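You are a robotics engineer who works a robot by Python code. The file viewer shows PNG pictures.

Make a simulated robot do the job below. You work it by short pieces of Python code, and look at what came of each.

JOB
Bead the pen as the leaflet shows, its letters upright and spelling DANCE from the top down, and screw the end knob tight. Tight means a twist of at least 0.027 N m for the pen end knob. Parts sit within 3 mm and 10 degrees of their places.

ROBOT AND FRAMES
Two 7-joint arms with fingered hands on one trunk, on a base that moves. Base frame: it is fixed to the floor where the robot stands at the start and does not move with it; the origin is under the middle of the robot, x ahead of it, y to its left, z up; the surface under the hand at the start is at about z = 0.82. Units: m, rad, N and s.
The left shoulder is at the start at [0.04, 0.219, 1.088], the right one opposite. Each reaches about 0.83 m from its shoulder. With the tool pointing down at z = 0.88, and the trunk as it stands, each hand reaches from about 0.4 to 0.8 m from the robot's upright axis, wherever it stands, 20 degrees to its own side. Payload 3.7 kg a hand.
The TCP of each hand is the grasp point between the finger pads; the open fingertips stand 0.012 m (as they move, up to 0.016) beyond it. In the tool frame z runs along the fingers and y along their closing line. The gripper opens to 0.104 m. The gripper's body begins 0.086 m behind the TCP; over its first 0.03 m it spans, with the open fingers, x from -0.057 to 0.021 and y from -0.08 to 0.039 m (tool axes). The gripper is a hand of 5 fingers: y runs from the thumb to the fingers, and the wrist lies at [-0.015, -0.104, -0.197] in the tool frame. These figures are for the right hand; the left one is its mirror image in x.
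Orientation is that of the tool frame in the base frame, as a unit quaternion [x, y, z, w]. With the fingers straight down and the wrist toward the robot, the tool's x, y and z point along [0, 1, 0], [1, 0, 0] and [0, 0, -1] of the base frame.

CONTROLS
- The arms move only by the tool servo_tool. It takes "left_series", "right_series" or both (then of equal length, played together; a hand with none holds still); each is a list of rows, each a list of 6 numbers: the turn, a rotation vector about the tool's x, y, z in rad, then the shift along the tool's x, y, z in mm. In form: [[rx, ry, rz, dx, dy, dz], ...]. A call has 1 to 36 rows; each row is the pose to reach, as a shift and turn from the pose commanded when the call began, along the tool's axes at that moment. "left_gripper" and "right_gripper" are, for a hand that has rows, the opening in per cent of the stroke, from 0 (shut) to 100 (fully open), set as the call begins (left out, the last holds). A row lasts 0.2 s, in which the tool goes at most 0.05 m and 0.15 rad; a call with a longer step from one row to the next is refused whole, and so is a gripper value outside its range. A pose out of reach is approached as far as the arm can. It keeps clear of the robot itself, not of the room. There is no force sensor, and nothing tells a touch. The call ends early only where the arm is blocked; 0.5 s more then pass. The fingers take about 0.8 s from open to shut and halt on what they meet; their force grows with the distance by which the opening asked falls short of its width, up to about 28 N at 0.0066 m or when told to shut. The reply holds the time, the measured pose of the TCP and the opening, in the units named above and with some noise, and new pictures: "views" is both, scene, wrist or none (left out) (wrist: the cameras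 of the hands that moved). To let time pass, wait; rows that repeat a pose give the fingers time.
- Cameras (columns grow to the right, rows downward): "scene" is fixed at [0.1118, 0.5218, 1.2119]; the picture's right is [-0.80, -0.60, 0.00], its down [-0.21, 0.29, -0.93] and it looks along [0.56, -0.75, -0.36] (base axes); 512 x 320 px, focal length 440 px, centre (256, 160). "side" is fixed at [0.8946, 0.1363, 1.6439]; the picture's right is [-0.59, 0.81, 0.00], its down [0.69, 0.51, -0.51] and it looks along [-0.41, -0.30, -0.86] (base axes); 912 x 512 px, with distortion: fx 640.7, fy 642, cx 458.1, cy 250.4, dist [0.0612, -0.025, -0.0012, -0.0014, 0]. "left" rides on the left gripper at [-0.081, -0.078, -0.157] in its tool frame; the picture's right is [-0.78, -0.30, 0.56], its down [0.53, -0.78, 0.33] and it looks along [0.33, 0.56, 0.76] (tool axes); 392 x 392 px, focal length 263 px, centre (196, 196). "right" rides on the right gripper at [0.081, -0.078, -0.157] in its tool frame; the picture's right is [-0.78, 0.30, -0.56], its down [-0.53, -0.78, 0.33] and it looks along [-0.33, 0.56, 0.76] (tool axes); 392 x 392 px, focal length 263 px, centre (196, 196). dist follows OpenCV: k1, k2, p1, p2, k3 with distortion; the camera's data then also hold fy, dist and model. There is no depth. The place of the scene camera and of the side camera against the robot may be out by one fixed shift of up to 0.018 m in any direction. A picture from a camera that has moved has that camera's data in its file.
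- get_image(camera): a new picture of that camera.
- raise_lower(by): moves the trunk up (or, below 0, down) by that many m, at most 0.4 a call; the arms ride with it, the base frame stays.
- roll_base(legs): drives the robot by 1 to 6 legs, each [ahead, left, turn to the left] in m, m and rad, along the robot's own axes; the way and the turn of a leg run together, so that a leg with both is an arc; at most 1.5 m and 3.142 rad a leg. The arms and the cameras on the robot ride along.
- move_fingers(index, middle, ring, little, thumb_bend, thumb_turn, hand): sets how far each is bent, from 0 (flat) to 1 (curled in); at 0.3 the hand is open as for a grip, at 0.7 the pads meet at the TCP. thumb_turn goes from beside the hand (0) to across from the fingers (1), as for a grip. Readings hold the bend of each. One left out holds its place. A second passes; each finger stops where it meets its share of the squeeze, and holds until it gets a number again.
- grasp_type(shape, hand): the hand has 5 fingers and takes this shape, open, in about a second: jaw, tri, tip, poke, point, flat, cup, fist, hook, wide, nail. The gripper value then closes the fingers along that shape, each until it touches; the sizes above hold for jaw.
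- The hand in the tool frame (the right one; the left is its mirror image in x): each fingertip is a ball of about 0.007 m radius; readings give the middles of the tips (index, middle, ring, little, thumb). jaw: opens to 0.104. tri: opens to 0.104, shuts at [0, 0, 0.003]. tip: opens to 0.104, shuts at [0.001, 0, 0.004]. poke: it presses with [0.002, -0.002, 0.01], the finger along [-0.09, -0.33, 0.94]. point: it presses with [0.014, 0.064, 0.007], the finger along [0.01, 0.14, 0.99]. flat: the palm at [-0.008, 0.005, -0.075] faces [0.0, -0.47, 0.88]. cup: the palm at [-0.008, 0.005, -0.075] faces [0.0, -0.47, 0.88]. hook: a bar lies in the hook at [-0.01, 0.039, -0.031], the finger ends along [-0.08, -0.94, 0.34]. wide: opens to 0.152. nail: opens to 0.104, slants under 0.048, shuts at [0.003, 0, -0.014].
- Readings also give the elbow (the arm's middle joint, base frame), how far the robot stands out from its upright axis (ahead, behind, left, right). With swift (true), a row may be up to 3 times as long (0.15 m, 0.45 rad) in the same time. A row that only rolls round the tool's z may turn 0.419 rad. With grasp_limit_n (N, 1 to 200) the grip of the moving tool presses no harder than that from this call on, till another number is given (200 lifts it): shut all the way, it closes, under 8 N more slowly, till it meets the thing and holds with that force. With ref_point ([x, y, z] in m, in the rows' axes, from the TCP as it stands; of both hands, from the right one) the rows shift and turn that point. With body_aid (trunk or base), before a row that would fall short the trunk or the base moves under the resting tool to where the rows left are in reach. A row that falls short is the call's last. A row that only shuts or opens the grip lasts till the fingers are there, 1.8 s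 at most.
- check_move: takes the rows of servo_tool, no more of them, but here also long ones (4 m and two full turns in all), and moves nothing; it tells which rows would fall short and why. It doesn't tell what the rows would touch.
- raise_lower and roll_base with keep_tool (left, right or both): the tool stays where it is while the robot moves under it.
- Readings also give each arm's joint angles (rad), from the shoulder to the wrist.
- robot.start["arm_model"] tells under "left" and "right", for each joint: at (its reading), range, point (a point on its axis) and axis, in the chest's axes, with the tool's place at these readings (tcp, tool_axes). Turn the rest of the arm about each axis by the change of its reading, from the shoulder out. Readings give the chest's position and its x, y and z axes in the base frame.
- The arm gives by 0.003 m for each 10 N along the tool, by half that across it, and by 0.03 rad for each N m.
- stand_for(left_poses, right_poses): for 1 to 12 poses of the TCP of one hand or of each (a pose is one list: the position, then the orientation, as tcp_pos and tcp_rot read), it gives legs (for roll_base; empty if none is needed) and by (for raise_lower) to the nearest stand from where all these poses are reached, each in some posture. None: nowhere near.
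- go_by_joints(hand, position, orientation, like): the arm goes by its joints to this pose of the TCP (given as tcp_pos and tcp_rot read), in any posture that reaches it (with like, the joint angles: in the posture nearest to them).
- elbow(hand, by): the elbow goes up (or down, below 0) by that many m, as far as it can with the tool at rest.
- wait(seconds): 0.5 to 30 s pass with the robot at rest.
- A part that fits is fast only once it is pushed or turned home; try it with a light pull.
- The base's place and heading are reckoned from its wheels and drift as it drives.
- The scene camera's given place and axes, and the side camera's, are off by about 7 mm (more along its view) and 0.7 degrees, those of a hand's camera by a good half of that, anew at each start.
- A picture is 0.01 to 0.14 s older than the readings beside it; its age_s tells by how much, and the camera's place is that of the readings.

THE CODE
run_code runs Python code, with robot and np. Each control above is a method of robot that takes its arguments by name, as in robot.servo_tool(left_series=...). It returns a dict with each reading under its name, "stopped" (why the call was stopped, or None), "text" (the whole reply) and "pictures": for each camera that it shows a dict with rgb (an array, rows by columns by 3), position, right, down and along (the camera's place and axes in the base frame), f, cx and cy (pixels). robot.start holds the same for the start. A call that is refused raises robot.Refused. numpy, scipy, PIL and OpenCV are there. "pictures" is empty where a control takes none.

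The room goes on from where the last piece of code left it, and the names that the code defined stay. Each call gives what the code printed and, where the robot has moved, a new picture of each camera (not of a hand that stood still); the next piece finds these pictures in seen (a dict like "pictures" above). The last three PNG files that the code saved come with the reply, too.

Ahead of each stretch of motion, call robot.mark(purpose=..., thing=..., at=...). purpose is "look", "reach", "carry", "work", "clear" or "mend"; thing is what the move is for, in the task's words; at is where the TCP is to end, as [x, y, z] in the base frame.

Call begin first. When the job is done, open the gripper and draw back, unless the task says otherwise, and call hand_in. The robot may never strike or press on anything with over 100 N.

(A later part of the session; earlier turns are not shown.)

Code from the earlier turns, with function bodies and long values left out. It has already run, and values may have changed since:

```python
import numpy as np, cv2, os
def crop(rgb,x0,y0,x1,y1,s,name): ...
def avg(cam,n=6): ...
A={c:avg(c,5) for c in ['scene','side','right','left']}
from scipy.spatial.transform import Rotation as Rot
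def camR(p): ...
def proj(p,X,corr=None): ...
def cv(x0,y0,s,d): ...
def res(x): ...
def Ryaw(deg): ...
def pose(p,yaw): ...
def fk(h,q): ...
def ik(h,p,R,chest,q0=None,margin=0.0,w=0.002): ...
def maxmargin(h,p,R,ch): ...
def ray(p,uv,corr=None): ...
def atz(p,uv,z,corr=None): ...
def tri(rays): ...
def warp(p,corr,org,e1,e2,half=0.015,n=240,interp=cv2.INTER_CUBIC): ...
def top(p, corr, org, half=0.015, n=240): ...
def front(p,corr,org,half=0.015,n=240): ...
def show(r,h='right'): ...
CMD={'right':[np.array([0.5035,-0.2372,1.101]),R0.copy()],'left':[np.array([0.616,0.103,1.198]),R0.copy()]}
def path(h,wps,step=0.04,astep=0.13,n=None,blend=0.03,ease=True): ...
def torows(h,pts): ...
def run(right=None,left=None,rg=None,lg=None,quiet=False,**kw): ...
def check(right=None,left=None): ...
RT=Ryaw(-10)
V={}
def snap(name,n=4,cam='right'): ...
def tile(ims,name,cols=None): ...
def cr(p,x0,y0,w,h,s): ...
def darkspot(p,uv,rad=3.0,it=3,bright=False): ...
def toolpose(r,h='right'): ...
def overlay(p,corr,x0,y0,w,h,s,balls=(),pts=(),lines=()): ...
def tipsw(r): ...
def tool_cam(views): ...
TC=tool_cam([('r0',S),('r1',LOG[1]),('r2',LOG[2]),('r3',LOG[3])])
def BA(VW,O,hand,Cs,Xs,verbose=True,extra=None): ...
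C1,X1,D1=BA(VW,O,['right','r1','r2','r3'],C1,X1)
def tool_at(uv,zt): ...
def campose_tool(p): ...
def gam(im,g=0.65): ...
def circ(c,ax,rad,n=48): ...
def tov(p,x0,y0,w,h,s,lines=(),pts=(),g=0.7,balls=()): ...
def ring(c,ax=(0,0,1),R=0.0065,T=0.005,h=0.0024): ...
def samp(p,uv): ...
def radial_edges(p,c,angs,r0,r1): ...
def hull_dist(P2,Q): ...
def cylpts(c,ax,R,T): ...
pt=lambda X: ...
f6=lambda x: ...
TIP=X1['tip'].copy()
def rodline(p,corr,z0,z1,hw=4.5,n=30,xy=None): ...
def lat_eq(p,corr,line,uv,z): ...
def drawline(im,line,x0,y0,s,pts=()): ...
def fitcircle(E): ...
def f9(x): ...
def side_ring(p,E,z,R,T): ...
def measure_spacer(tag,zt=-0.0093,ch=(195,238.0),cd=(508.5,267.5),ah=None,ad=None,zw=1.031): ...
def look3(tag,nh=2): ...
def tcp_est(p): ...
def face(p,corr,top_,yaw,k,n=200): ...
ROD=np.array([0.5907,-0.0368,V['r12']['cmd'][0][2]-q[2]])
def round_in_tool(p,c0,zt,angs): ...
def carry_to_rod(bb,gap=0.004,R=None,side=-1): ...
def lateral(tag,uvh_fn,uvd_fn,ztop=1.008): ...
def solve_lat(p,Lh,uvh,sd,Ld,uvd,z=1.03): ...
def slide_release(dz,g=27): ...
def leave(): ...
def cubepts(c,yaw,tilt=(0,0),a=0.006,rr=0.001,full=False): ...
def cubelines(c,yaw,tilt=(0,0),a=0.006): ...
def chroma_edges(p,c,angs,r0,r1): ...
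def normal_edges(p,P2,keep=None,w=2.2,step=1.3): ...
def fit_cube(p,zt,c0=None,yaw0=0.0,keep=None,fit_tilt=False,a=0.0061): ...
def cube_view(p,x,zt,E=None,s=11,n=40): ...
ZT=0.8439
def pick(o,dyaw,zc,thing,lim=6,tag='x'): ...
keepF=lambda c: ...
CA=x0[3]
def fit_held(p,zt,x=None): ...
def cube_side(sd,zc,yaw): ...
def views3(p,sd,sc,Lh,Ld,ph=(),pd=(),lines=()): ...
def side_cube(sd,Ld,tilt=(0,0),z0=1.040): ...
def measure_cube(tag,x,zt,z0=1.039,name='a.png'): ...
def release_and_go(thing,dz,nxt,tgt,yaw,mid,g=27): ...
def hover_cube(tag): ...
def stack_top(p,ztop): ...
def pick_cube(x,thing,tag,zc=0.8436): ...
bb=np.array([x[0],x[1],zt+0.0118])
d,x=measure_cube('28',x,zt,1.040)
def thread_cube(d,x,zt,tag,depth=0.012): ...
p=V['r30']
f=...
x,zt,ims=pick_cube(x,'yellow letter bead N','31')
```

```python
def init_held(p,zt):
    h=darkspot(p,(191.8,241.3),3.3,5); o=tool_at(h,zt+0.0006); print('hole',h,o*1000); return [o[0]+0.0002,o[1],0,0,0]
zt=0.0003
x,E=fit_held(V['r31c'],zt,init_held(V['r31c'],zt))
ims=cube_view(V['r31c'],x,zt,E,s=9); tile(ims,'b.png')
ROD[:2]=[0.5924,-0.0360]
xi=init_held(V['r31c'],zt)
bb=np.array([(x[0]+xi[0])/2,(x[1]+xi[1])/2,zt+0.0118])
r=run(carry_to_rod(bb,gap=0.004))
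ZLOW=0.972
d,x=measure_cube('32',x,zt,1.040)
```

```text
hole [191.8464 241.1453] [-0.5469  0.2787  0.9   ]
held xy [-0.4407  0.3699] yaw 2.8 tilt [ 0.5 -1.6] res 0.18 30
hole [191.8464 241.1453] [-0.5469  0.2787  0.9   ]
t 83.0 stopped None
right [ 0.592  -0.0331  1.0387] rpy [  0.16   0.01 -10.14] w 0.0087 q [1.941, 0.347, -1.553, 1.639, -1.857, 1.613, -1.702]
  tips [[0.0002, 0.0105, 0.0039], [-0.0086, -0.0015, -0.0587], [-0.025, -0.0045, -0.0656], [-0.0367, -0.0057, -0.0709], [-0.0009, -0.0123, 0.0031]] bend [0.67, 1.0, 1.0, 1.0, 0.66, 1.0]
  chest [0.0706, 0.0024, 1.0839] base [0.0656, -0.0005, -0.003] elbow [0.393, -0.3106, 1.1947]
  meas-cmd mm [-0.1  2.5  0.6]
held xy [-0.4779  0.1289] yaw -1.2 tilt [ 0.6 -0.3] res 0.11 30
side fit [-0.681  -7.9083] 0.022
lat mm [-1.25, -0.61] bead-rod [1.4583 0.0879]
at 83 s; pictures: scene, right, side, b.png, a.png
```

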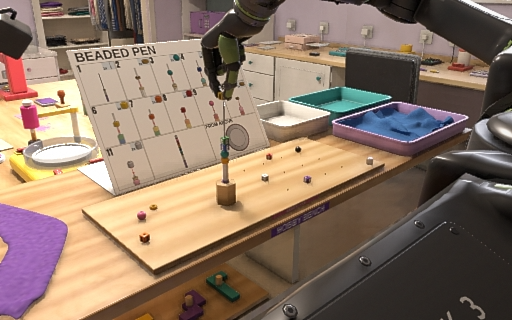

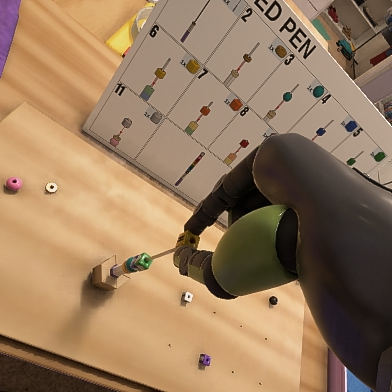

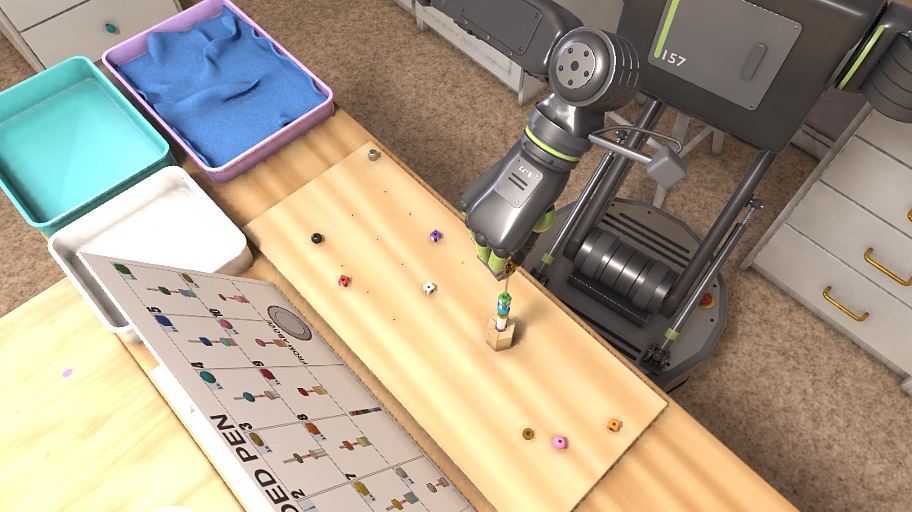

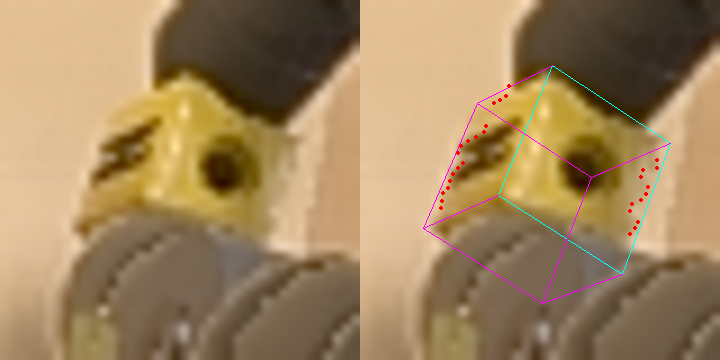

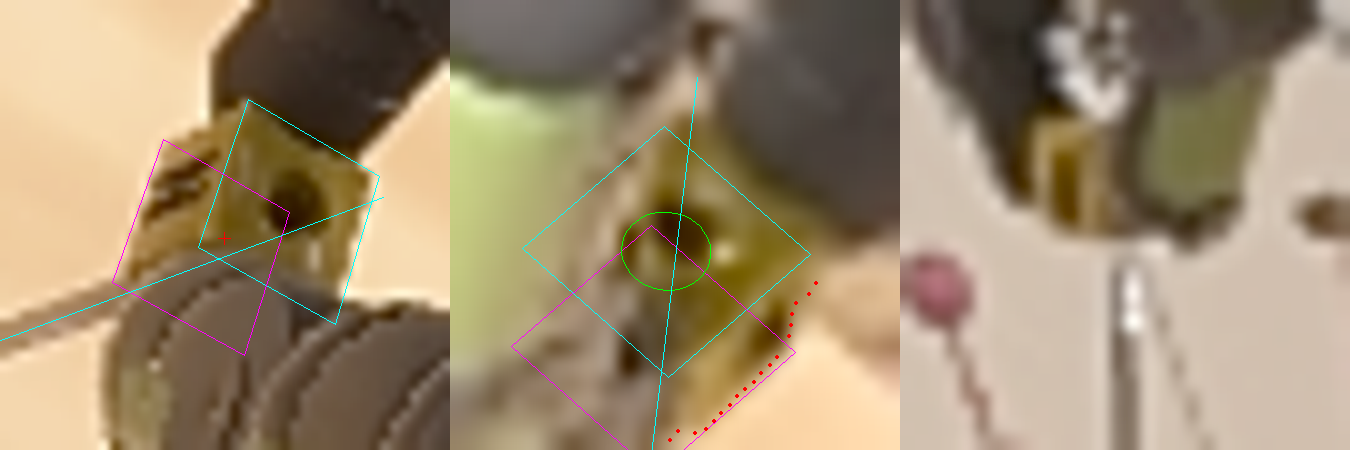

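```python
for t_,zl in (('9',.945),('10',.945),('18',.95),('23',.955),('24',.955),('28',.962),('32',.972)):
    a,b,nn,e=rodline(V['r'+t_],C1['right'],zl,1.004); sl=(b[1]-a[1])/(b[0]-a[0])
    a2,b2,_,e2=rodline(V['d'+t_],C1['side'],zl,1.002,hw=3.5); s2=(b2[0]-a2[0])/(b2[1]-a2[1])
    print(t_,'hand slope',round(sl,3),'v@165',round(a[1]+sl*(165-a[0]),2),round(e,2),'| side slope',round(s2,3),'u@285',round(a2[0]+s2*(285-a2[1]),2),'u@268',round(a2[0]+s2*(268-a2[1]),2))
tile([gam(cr(V['r32'],140,222,64,48,11),.7),gam(cr(V['r28'],140,222,64,48,11),.7)],'a.png')
tile([gam(cr(V['d32'],494,252,30,44,13),.6),gam(cr(V['d28'],494,252,30,44,13),.6),gam(cr(V['d24'],494,252,30,44,13),.6)],'b.png')
```

```text
9 hand slope -0.383 v@165 249.25 0.09 | side slope -0.121 u@285 506.69 u@268 508.74
10 hand slope -0.367 v@165 251.06 0.08 | side slope -0.124 u@285 506.72 u@268 508.82
18 hand slope -0.389 v@165 250.45 0.08 | side slope -0.122 u@285 506.72 u@268 508.79
23 hand slope -0.376 v@165 250.21 0.07 | side slope -0.114 u@285 506.74 u@268 508.67
24 hand slope -0.365 v@165 251.3 0.07 | side slope -0.115 u@285 506.74 u@268 508.69
28 hand slope -0.363 v@165 252.63 0.1 | side slope -0.111 u@285 506.75 u@268 508.63
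32 hand slope -0.377 v@165 253.29 0.1 | side slope -0.124 u@285 506.78 u@268 508.89
at 83 s; pictures: a.png, b.png
```

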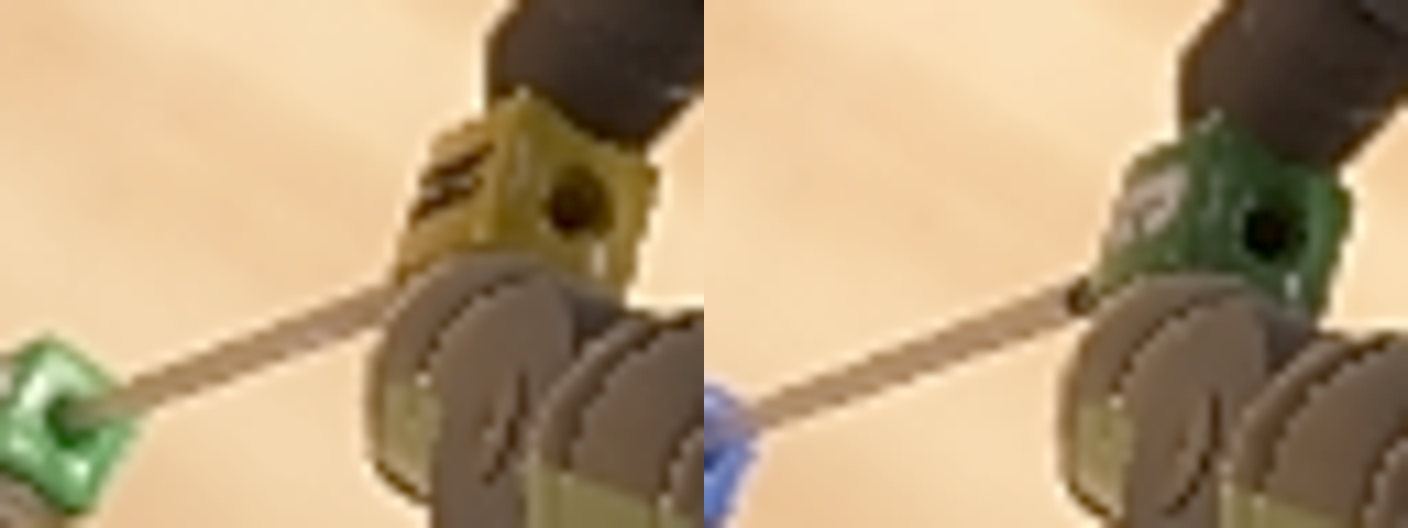

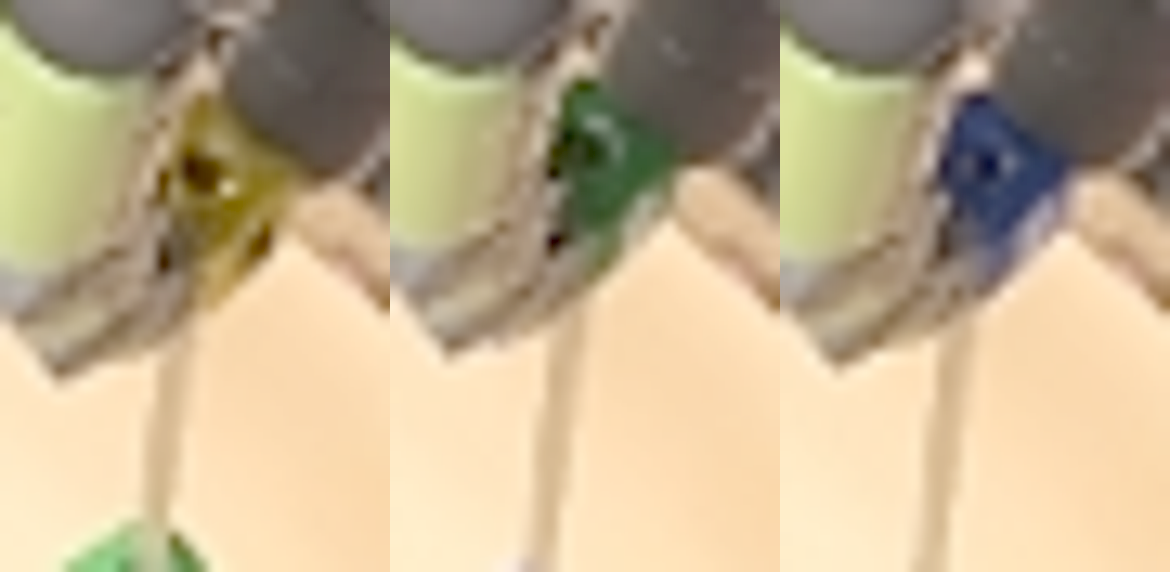

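```python
LD=(np.array([506.74+0.12*-20,305.]),np.array([506.74+0.12*8,277.]),np.array([1,0.12])/np.hypot(1,0.12),0)
def rodline_h(p,zlow,zhigh=1.003):
    a,b,nn,e=rodline(p,C1['right'],zlow,zhigh,n=24)
    m=(a+b)/2; vp=proj(p,np.r_[TIP[:2],-1e4],C1['right']); d=m-vp; d/=np.linalg.norm(d)
    return m,d,(b[1]-a[1])/(b[0]-a[0]),d[1]/d[0]
for t_,zl in (('9',.945),('10',.945),('18',.95),('23',.955),('24',.955),('28',.962),('32',.972)): print(np.round(rodline_h(V['r'+t_],zl)[2:],3),end=' ')
def measure2(tag,x,zt,zlow,hd0=(509.5,265),name='a.png'):
    p=snap('r'+tag,4); sd=snap('d'+tag,3,'side'); sc=snap('s'+tag,2,'scene')
    m,dd,_,_=rodline_h(p,zlow); Lh=(m-dd*10,m+dd*14,np.array([-dd[1],dd[0]]),0)
    x,E=fit_held(p,zt,x); uvh=pt(np.array([x[0],x[1],zt])+Rot.from_rotvec([x[3],x[4],0]).apply([0,0,0.008]))
    hd=darkspot(sd,hd0,2.2,5); d=solve_lat(p,Lh,uvh,sd,LD,hd)
    tile(views3(p,sd,sc,Lh,LD,[uvh],[hd],cubelines([x[0],x[1],zt],x[2],x[3:],CA)[:2]),name)
    return d,x
p0=CMD['right'][0]+[-0.0006,-0.0013,0]
r=run([(p0+[0,0,-z],RT) for z in (0.0005,0.001)])
d,x=measure2('33',x,zt,0.972)
```

```text
[-0.383 -0.389] [-0.367 -0.374] [-0.39  -0.392] [-0.374 -0.382] [-0.368 -0.377] [-0.36  -0.368] [-0.374 -0.373] t 83.6 stopped None
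right [ 0.5894 -0.0356  1.0391] rpy [  0.16   0.01 -10.14] w 0.0087 q [1.941, 0.356, -1.553, 1.649, -1.857, 1.613, -1.7]
  tips [[0.0002, 0.0105, 0.0039], [-0.0086, -0.0015, -0.0587], [-0.025, -0.0045, -0.0656], [-0.0367, -0.0057, -0.0709], [-0.0009, -0.0123, 0.0031]] bend [0.67, 1.0, 1.0, 1.0, 0.66, 1.0]
  chest [0.0706, 0.0024, 1.0839] base [0.0656, -0.0005, -0.003] elbow [0.3912, -0.3105, 1.1965]
  meas-cmd mm [-2.1  1.3  2. ]
held xy [-0.497   0.1649] yaw -0.5 tilt [ 0.7 -0.1] res 0.12 31
lat mm [1.19, -0.8] bead-rod [-0.5828 -1.2157]
at 84 s; pictures: scene, side, a.png
```

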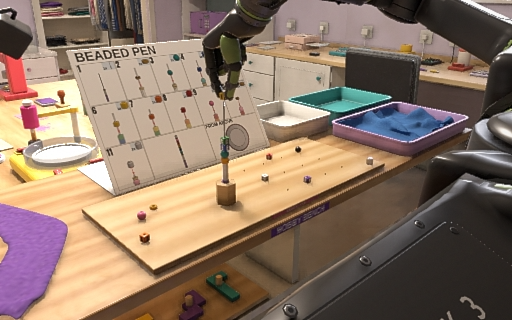

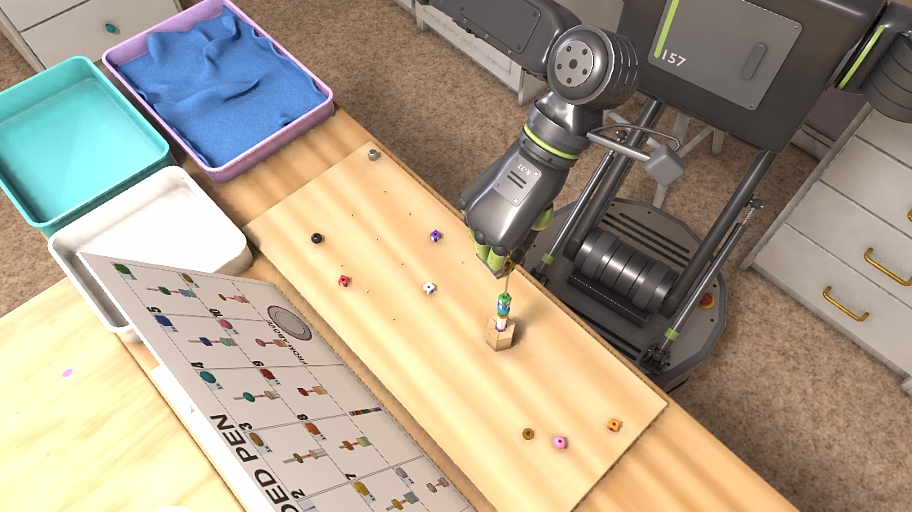

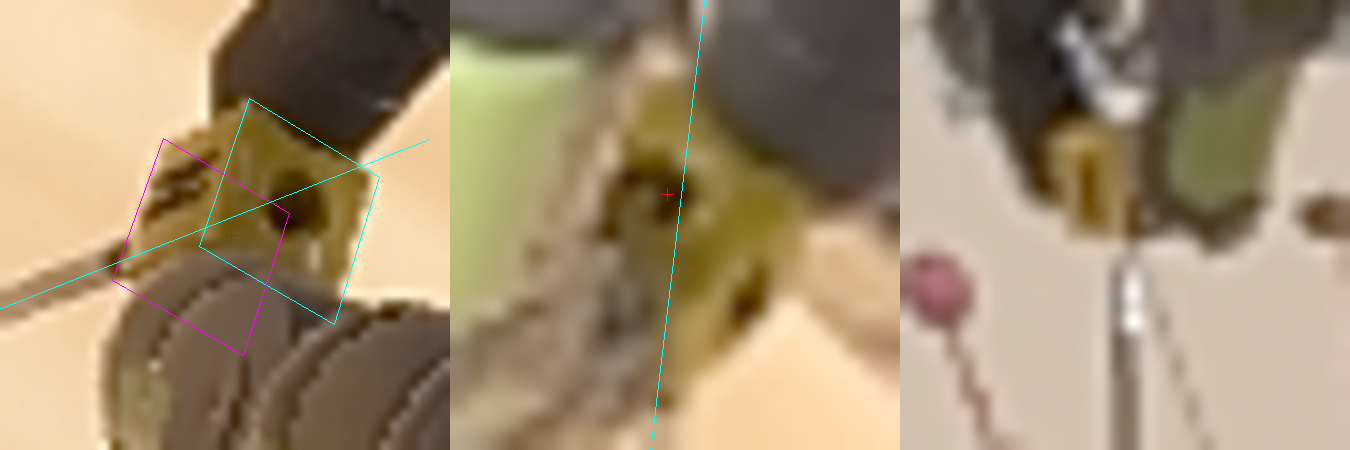

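```python
p0=CMD['right'][0]+[0.0006,0.0012,0]
r=run([(p0+[0,0,-z],RT) for z in (0.0002,0.0005)])
d,x=measure2('34',x,zt,0.972,name='c.png')
if np.linalg.norm(d)<0.0006:
    ok=thread_cube(d*0.7,x,zt,'35')
    look3('35')
```

```text
t 84.1 stopped None
right [ 0.5928 -0.0347  1.0378] rpy [  0.16   0.01 -10.14] w 0.0087 q [1.941, 0.353, -1.553, 1.642, -1.857, 1.613, -1.702]
  tips [[0.0002, 0.0105, 0.0039], [-0.0086, -0.0015, -0.0587], [-0.025, -0.0045, -0.0656], [-0.0367, -0.0057, -0.0709], [-0.0009, -0.0123, 0.0031]] bend [0.67, 1.0, 1.0, 1.0, 0.66, 1.0]
  chest [0.0706, 0.0025, 1.0839] base [0.0656, -0.0005, -0.003] elbow [0.3938, -0.3132, 1.1974]
  meas-cmd mm [0.7 1.  1.2]
held xy [-0.4807  0.1333] yaw -0.9 tilt [ 0.7 -0.3] res 0.1 31
lat mm [-0.39, -0.38] bead-rod [ 0.567  -0.1229]
t 85.6 stopped None
right [ 0.5919 -0.0346  1.0244] rpy [  0.16   0.01 -10.14] w 0.0087 q [1.922, 0.358, -1.567, 1.665, -1.876, 1.599, -1.682]
  tips [[0.0002, 0.0105, 0.0039], [-0.0086, -0.0015, -0.0587], [-0.025, -0.0045, -0.0656], [-0.0367, -0.0057, -0.0709], [-0.0009, -0.0123, 0.0031]] bend [0.67, 1.0, 1.0, 1.0, 0.66, 1.0]
  chest [0.0706, 0.0025, 1.0839] base [0.0656, -0.0005, -0.003] elbow [0.3965, -0.3125, 1.191]
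  meas-cmd mm [ 0.1  1.  -0.2]
held xy [-0.4741  0.1715] yaw -0.7 tilt [ 0.7 -0.3] res 0.1 31
ok True rod in cmd [ 0.5918 -0.0361  1.0246]
at 86 s; pictures: scene, right, side, c.png, a.png
```

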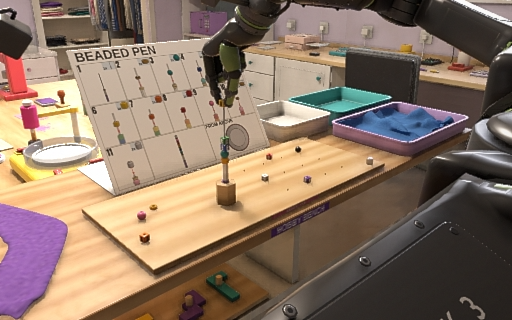

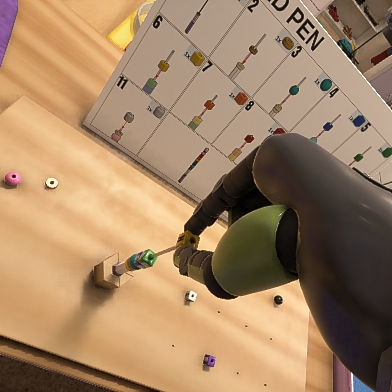

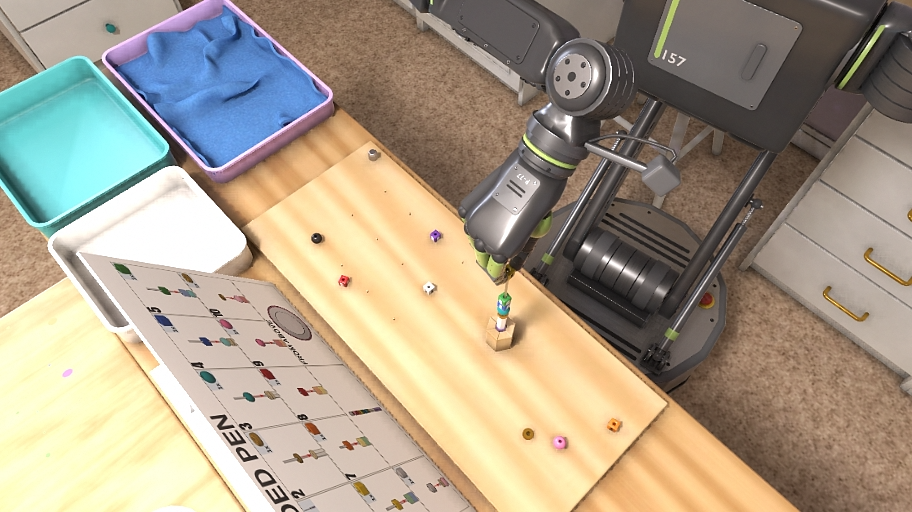

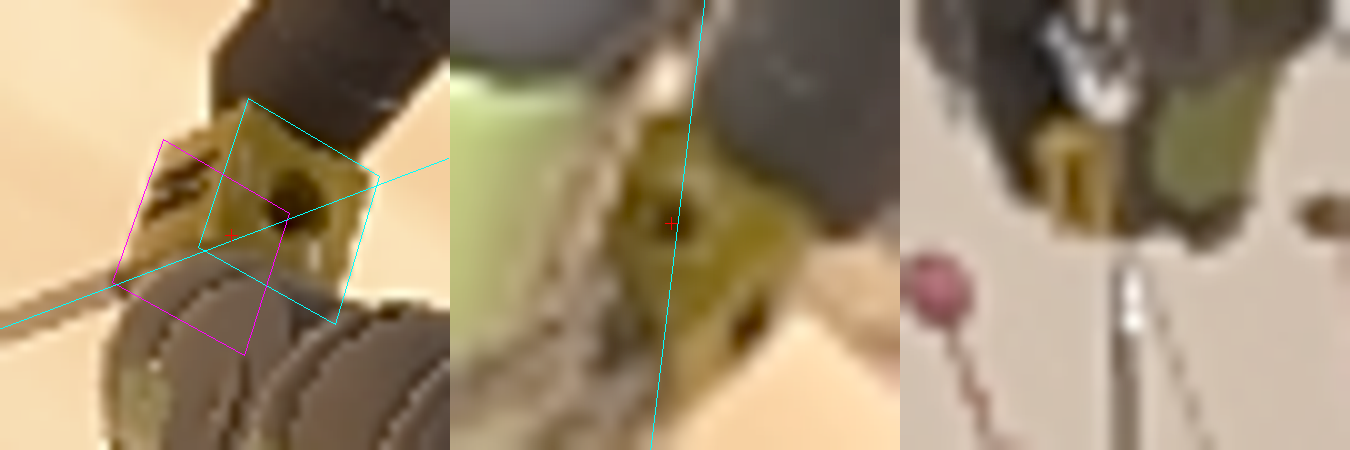

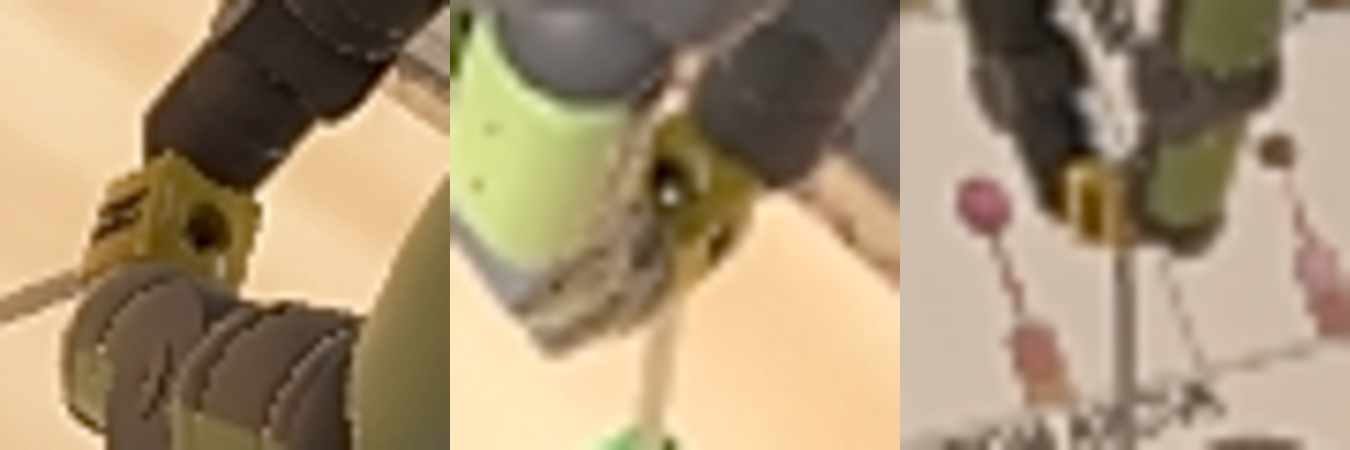

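```python
sd=avg('side',4)
h=darkspot(sd,(614.3,423.8),2.0,5); Xo=atz(sd,h,ZT,C1['side']); h0=darkspot(A['side'],(612.8,423),2.0,5); print(Xo,atz(A['side'],h0,ZT,C1['side']),X1['orange_t'])
tile([top(sd,C1['side'],Xo),top(A['side'],C1['side'],X1['orange_t']),top(V['r8'],C1['right'],Xo),top(sd,C1['side'],X1['red_t']),top(V['r31c'],C1['right'],X1['red_t'])],'a.png')
Xs1=atz(sd,(528,433.8),0.8354,C1['side']); print(Xs1)
```

```text
[0.6044 0.146  0.8439] [0.6047 0.1444 0.8439] [0.6043 0.1443 0.8439]
[0.6759 0.0662 0.8354]
at 86 s; pictures: a.png
```

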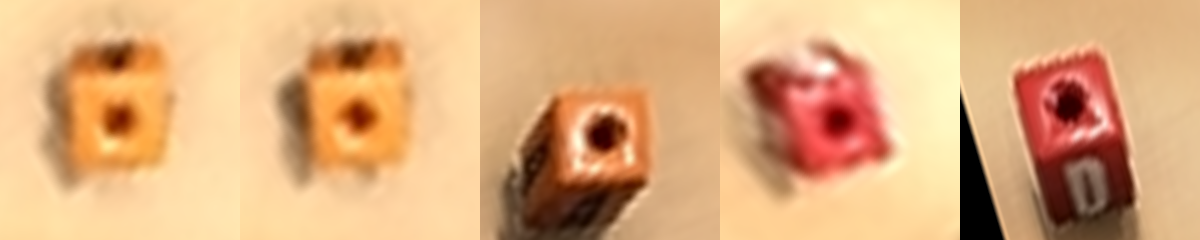

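```python
ROD[:2]=[0.5920,-0.0360]
def release_left(thing,dz,nxt,tgt,yaw,g=27,zup=1.05):
    slide_release(dz)
    p0=CMD['right'][0].copy()
    robot.mark(purpose='clear',thing=thing,at=[float(p0[0]),float(p0[1]),zup])
    r=run([(CMD['right'][0],RT)],rg=g,quiet=True)
    p=snap('rel',2); sc=snap('srel',2,'scene')
    tile([gam(cr(p,125,215,100,65,6),.8),gam(cr(sc,205,95,40,78,5),.8)],'b.png')
    robot.mark(purpose='reach',thing=nxt,at=[float(tgt[0]),float(tgt[1]),0.845])
    Rb=Ryaw(yaw)
    w=[(np.r_[p0[:2],zup],RT),(np.r_[p0[0]*0.5+tgt[0]*0.5,0.065,zup],Ryaw((yaw-10)/2)),(np.r_[tgt[:2],0.95],Rb),(tgt,Rb)]
    return run(path('right',w,step=0.035,blend=0.03))
tg_=np.r_[Xo[:2]+[0.0005,-0.0018],0.868]
r=release_left('yellow letter bead N',CMD['right'][0][2]-0.996,'orange letter bead A',tg_,0)
x=hover_cube('36')
```

```text
t 91.2 stopped None
right [0.6046 0.1463 0.868 ] rpy [ 0.    0.   -0.16] w 0.027 q [1.58, -0.145, -1.653, 1.229, -2.178, 1.389, -1.682]
  tips [[-0.0001, 0.0206, 0.0044], [-0.0067, -0.0031, -0.0471], [-0.0238, -0.0069, -0.0565], [-0.0356, -0.0082, -0.0621], [-0.0003, -0.0221, 0.003]] bend [0.58, 0.93, 0.95, 0.96, 0.59, 1.0]
  chest [0.0719, 0.0033, 1.0874] base [0.0656, -0.0005, -0.003] elbow [0.4229, -0.1557, 1.0872]
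  meas-cmd mm [-0.3  2.1  0. ]
cube tool xy [-0.2414  0.1233] yaw(tool z) deg -2.5 tilt [ 0. -0.] hole [-0.437   0.2632] res 0.14 43
at 91 s; pictures: scene, right, side, b.png, a.png
```

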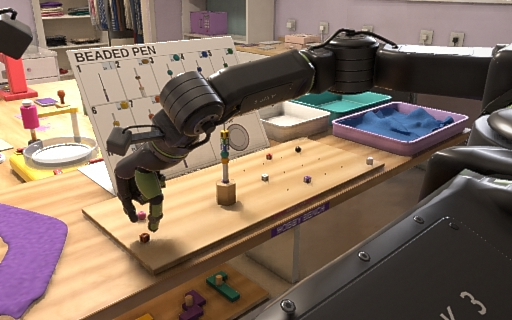

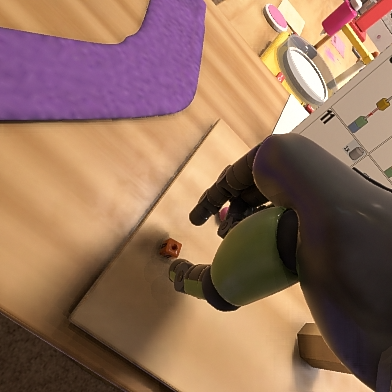

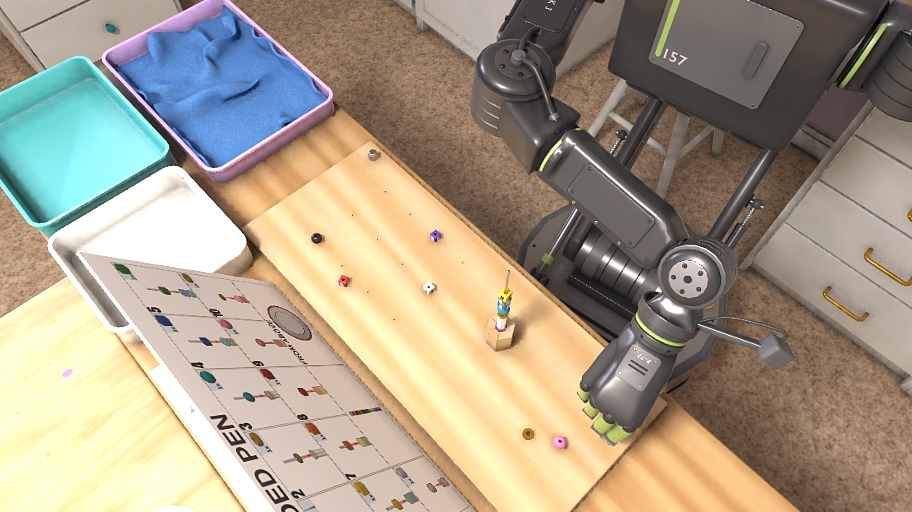

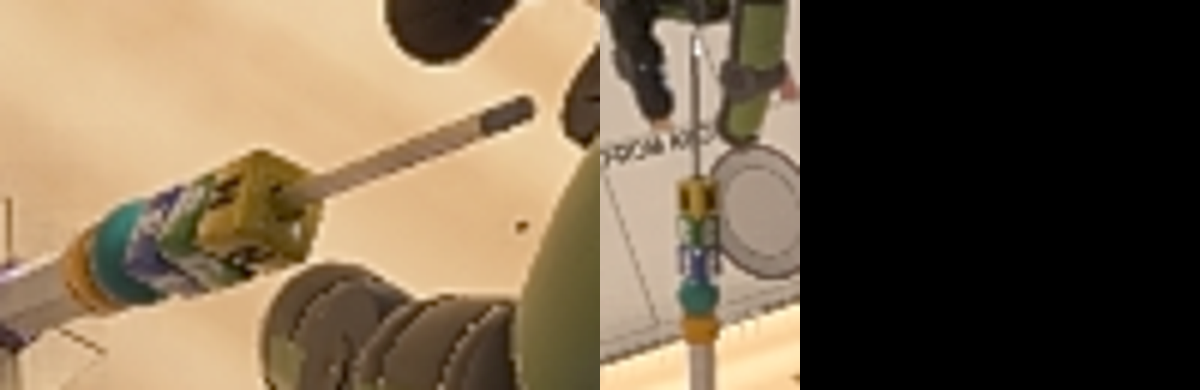

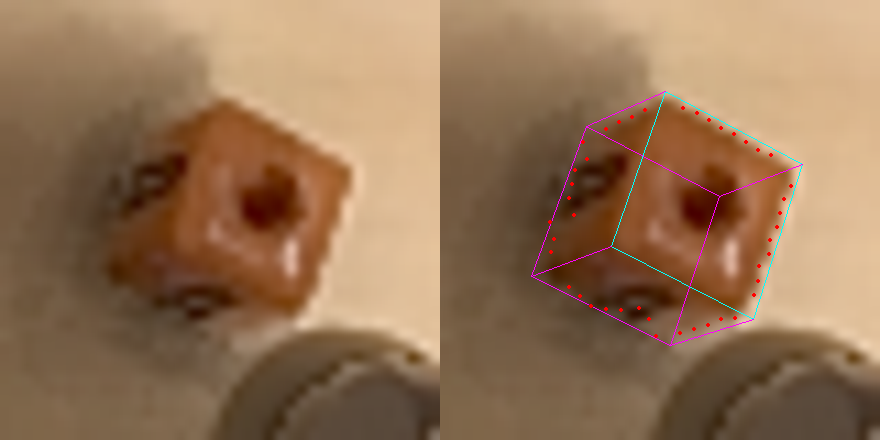

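```python
def pick_cube(x,thing,tag,zc=0.8436):
    zg,pa,pb,p=pick(np.r_[x[:2],0],x[2],zc,thing,tag=tag); zt=(zg-ZT)*0.6+0.4*0.0005; print('zt',zt)
    xh,E=fit_held(p,zt,init_held(p,zt))
    return xh,zt,[tov(pa,166,222,40,40,9)]+cube_view(p,xh,zt,E,s=9)
x,zt,ims=pick_cube(x,'orange letter bead A','37')
def tface(p,x,zt,k,n=260):
    Rm=Rot.from_euler('z',x[2]).as_matrix(); nn,e1={0:([1,0,0],[0,-1,0]),1:([0,-1,0],[-1,0,0])}[k]
    q=dict(TC); q['rgb']=p['rgb']; return gam(warp(q,C1['right'],np.r_[x[:2],zt+0.006]+Rm@np.array(nn)*0.006,Rm@np.array(e1,float),[0,0,1],0.009,n),0.55)
tile(ims+[tface(V['r37c'],x,zt,0,360)],'a.png')
```

```text
t 92.5 stopped None
right [0.6033 0.1455 0.8443] rpy [-0.08  0.08  2.11] w 0.0271 q [1.496, -0.127, -1.63, 1.234, -2.262, 1.367, -1.724]
  tips [[-0.0001, 0.0206, 0.0044], [-0.0067, -0.0031, -0.0471], [-0.0238, -0.0069, -0.0565], [-0.0356, -0.0082, -0.0621], [-0.0003, -0.0221, 0.003]] bend [0.58, 0.93, 0.95, 0.96, 0.59, 1.0]
  chest [0.0702, 0.0036, 1.0902] base [0.0656, -0.0005, -0.003] elbow [0.4238, -0.1598, 1.0646]
  meas-cmd mm [-2.1  1.7  0.7]
t 94.0 stopped None
right [0.6031 0.1458 0.8444] rpy [-0.08  0.08  2.27] w 0.0082 q [1.497, -0.127, -1.632, 1.234, -2.262, 1.367, -1.724]
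  tips [[0.001, 0.0091, 0.0037], [-0.0079, -0.0037, -0.0522], [-0.025, -0.007, -0.0598], [-0.0362, -0.0072, -0.0655], [-0.0002, -0.0133, 0.0033]] bend [0.68, 0.96, 0.98, 1.0, 0.66, 1.0]
  chest [0.0702, 0.0036, 1.0902] base [0.0656, -0.0005, -0.003] elbow [0.4238, -0.1598, 1.0646]
  meas-cmd mm [-2.3  2.   0.8]
t 95.3 stopped None
right [0.6043 0.1443 0.874 ] rpy [-0.08  0.08  2.27] w 0.0087 q [1.55, -0.124, -1.599, 1.248, -2.217, 1.403, -1.744]
  tips [[0.001, 0.0091, 0.0037], [-0.0073, -0.0025, -0.0593], [-0.0257, -0.0048, -0.0659], [-0.0369, -0.0061, -0.0708], [-0.0003, -0.0133, 0.0011]] bend [0.68, 1.0, 1.0, 1.0, 0.65, 1.0]
  chest [0.071, 0.0027, 1.0872] base [0.0655, -0.0005, -0.003] elbow [0.4196, -0.1599, 1.081]
  meas-cmd mm [-1.1  0.5  2.4]
zt 0.0009148717250810676
hole [189.7024 240.9274] [ 0.7932 -0.1286  1.5149]
held xy [ 1.2317 -0.5931] yaw -1.4 tilt [-0.1  0.6] res 0.11 35
at 95 s; pictures: scene, right, side, a.png
```

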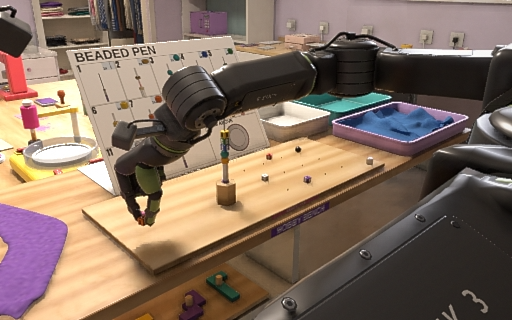

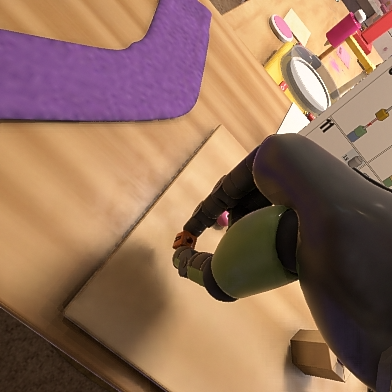

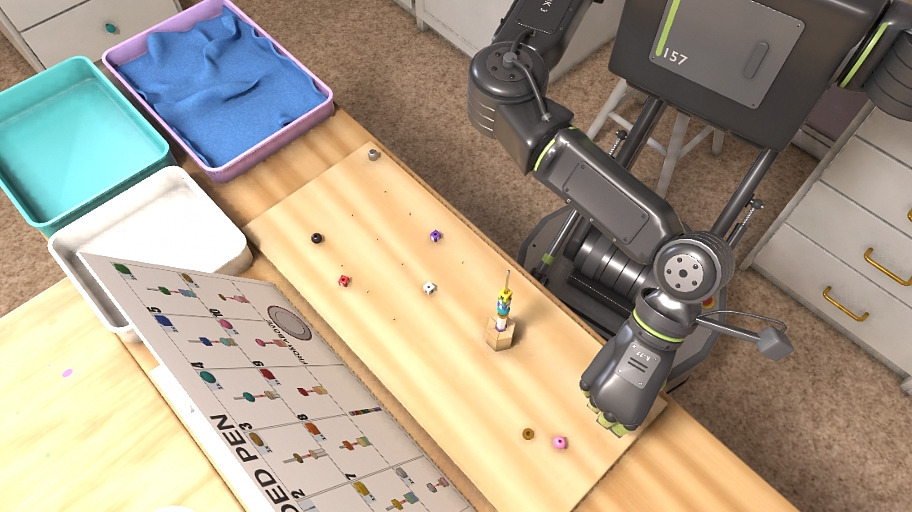

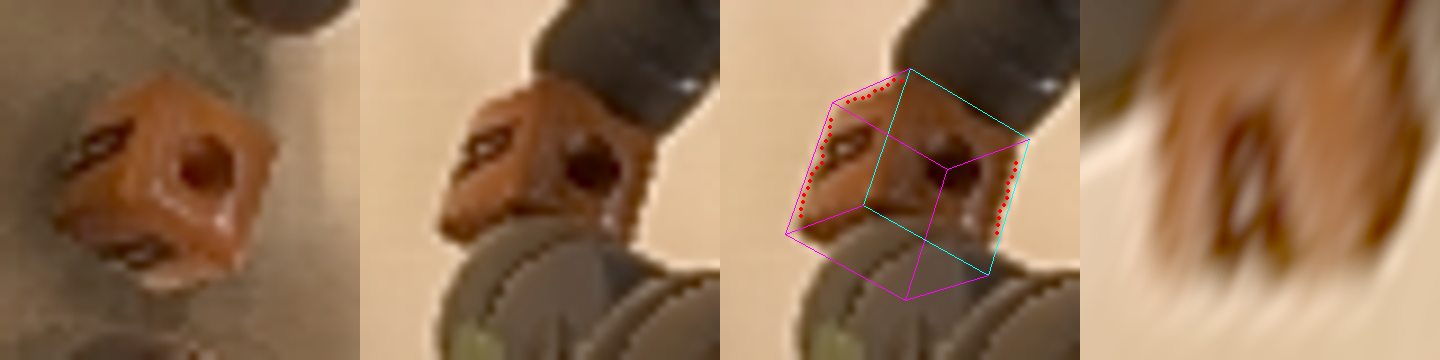

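```python
def carry2(bb,gap=0.004,R=None):
    pr=carry_to_rod(bb,gap+0.003,R); p,R_=pr[-1]
    return pr+[(p-[0,0,0.002],R_),(p-[0,0,0.003],R_)]
bb=np.array([x[0],x[1],zt+0.0118])
r=run(carry2(bb))
d,x=measure2('38',x,zt,0.984)
```

```text
t 98.2 stopped None
right [ 0.5928 -0.0378  1.041 ] rpy [ -0.16  -0.01 -10.07] w 0.009 q [1.834, 0.346, -1.421, 1.646, -1.951, 1.714, -1.74]
  tips [[0.001, 0.0091, 0.0037], [-0.0073, -0.0025, -0.0593], [-0.0248, -0.0045, -0.066], [-0.0369, -0.0061, -0.0708], [-0.0003, -0.0133, 0.0011]] bend [0.68, 1.0, 1.0, 1.0, 0.65, 1.0]
  chest [0.0704, 0.0021, 1.0877] base [0.0656, -0.0005, -0.003] elbow [0.4018, -0.3064, 1.1709]
  meas-cmd mm [ 0.4 -0.5  2.3]
held xy [ 1.3069 -0.2225] yaw -0.6 tilt [1.2 0.1] res 0.1 36
lat mm [-0.17, 0.33] bead-rod [-0.04    0.3528]
at 98 s; pictures: scene, right, side, a.png
```

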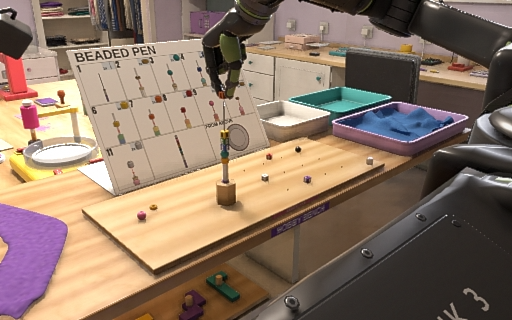

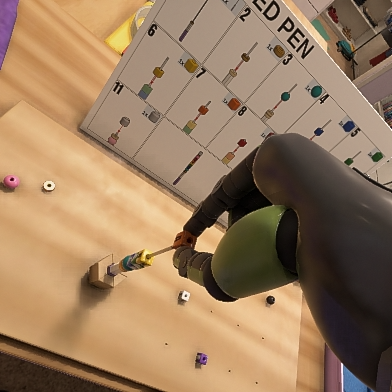

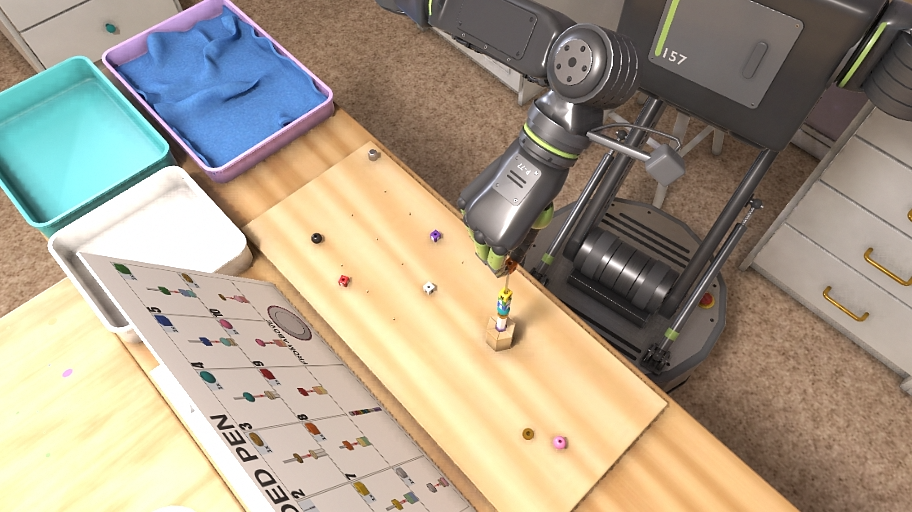

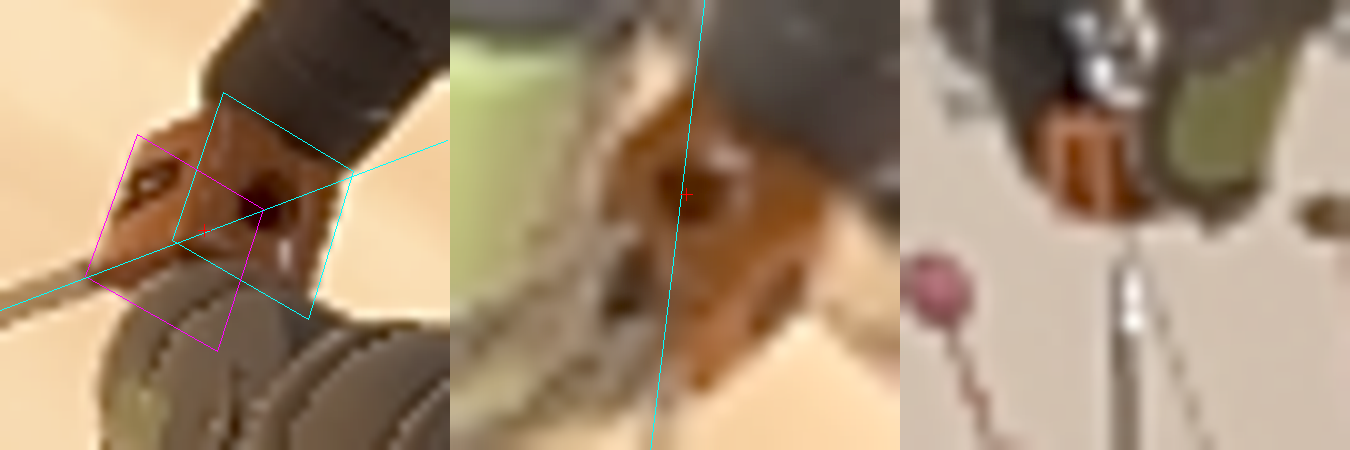

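```python
if thread_cube(np.array([-0.0001,0.0005]),x,zt,'39',0.013):
    tg_=np.r_[X1['red_t'][:2]+[0.001,-0.0008],0.868]
    r=release_and_go('orange letter bead A',CMD['right'][0][2]-0.996,'red letter bead D',tg_,18,[([0.638,-0.225,0.945],Ryaw(12))])
    x=hover_cube('40')
```

```text
t 99.4 stopped None
right [ 0.5919 -0.0365  1.0269] rpy [ -0.16  -0.01 -10.07] w 0.009 q [1.815, 0.354, -1.433, 1.663, -1.967, 1.7, -1.726]
  tips [[0.001, 0.0091, 0.0037], [-0.0073, -0.0025, -0.0593], [-0.0248, -0.0045, -0.066], [-0.0369, -0.0061, -0.0708], [-0.0003, -0.0133, 0.0011]] bend [0.68, 1.0, 1.0, 1.0, 0.65, 1.0]
  chest [0.0705, 0.0021, 1.0877] base [0.0656, -0.0005, -0.003] elbow [0.4034, -0.3112, 1.1633]
  meas-cmd mm [-0.6  1.3  1.2]
held xy [ 1.2886 -0.1447] yaw 0.4 tilt [2.  0.5] res 0.1 36
ok True rod in cmd [ 0.5925 -0.0365  1.0257]
t 104.5 stopped None
right [ 0.6514 -0.2613  0.8694] rpy [ 0.28  0.2  17.98] w 0.0283 q [1.45, 0.949, -1.463, 1.583, -1.866, 0.976, -2.756]
  tips [[-0.0008, 0.0221, 0.0044], [-0.009, -0.0036, -0.0467], [-0.0252, -0.0068, -0.0558], [-0.036, -0.0079, -0.0623], [-0.0001, -0.0222, 0.0029]] bend [0.58, 0.93, 0.95, 0.96, 0.59, 1.0]
  chest [0.0713, 0.0009, 1.0874] base [0.0656, -0.0005, -0.003] elbow [0.3102, -0.4652, 1.069]
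  meas-cmd mm [-2.1  0.4  1.4]
cube tool xy [1.2703 0.4734] yaw(tool z) deg 1.8 tilt [-0. -0.] hole [0.9388 0.5879] res 0.11 44
at 104 s; pictures: scene, right, side, b.png, a.png
```

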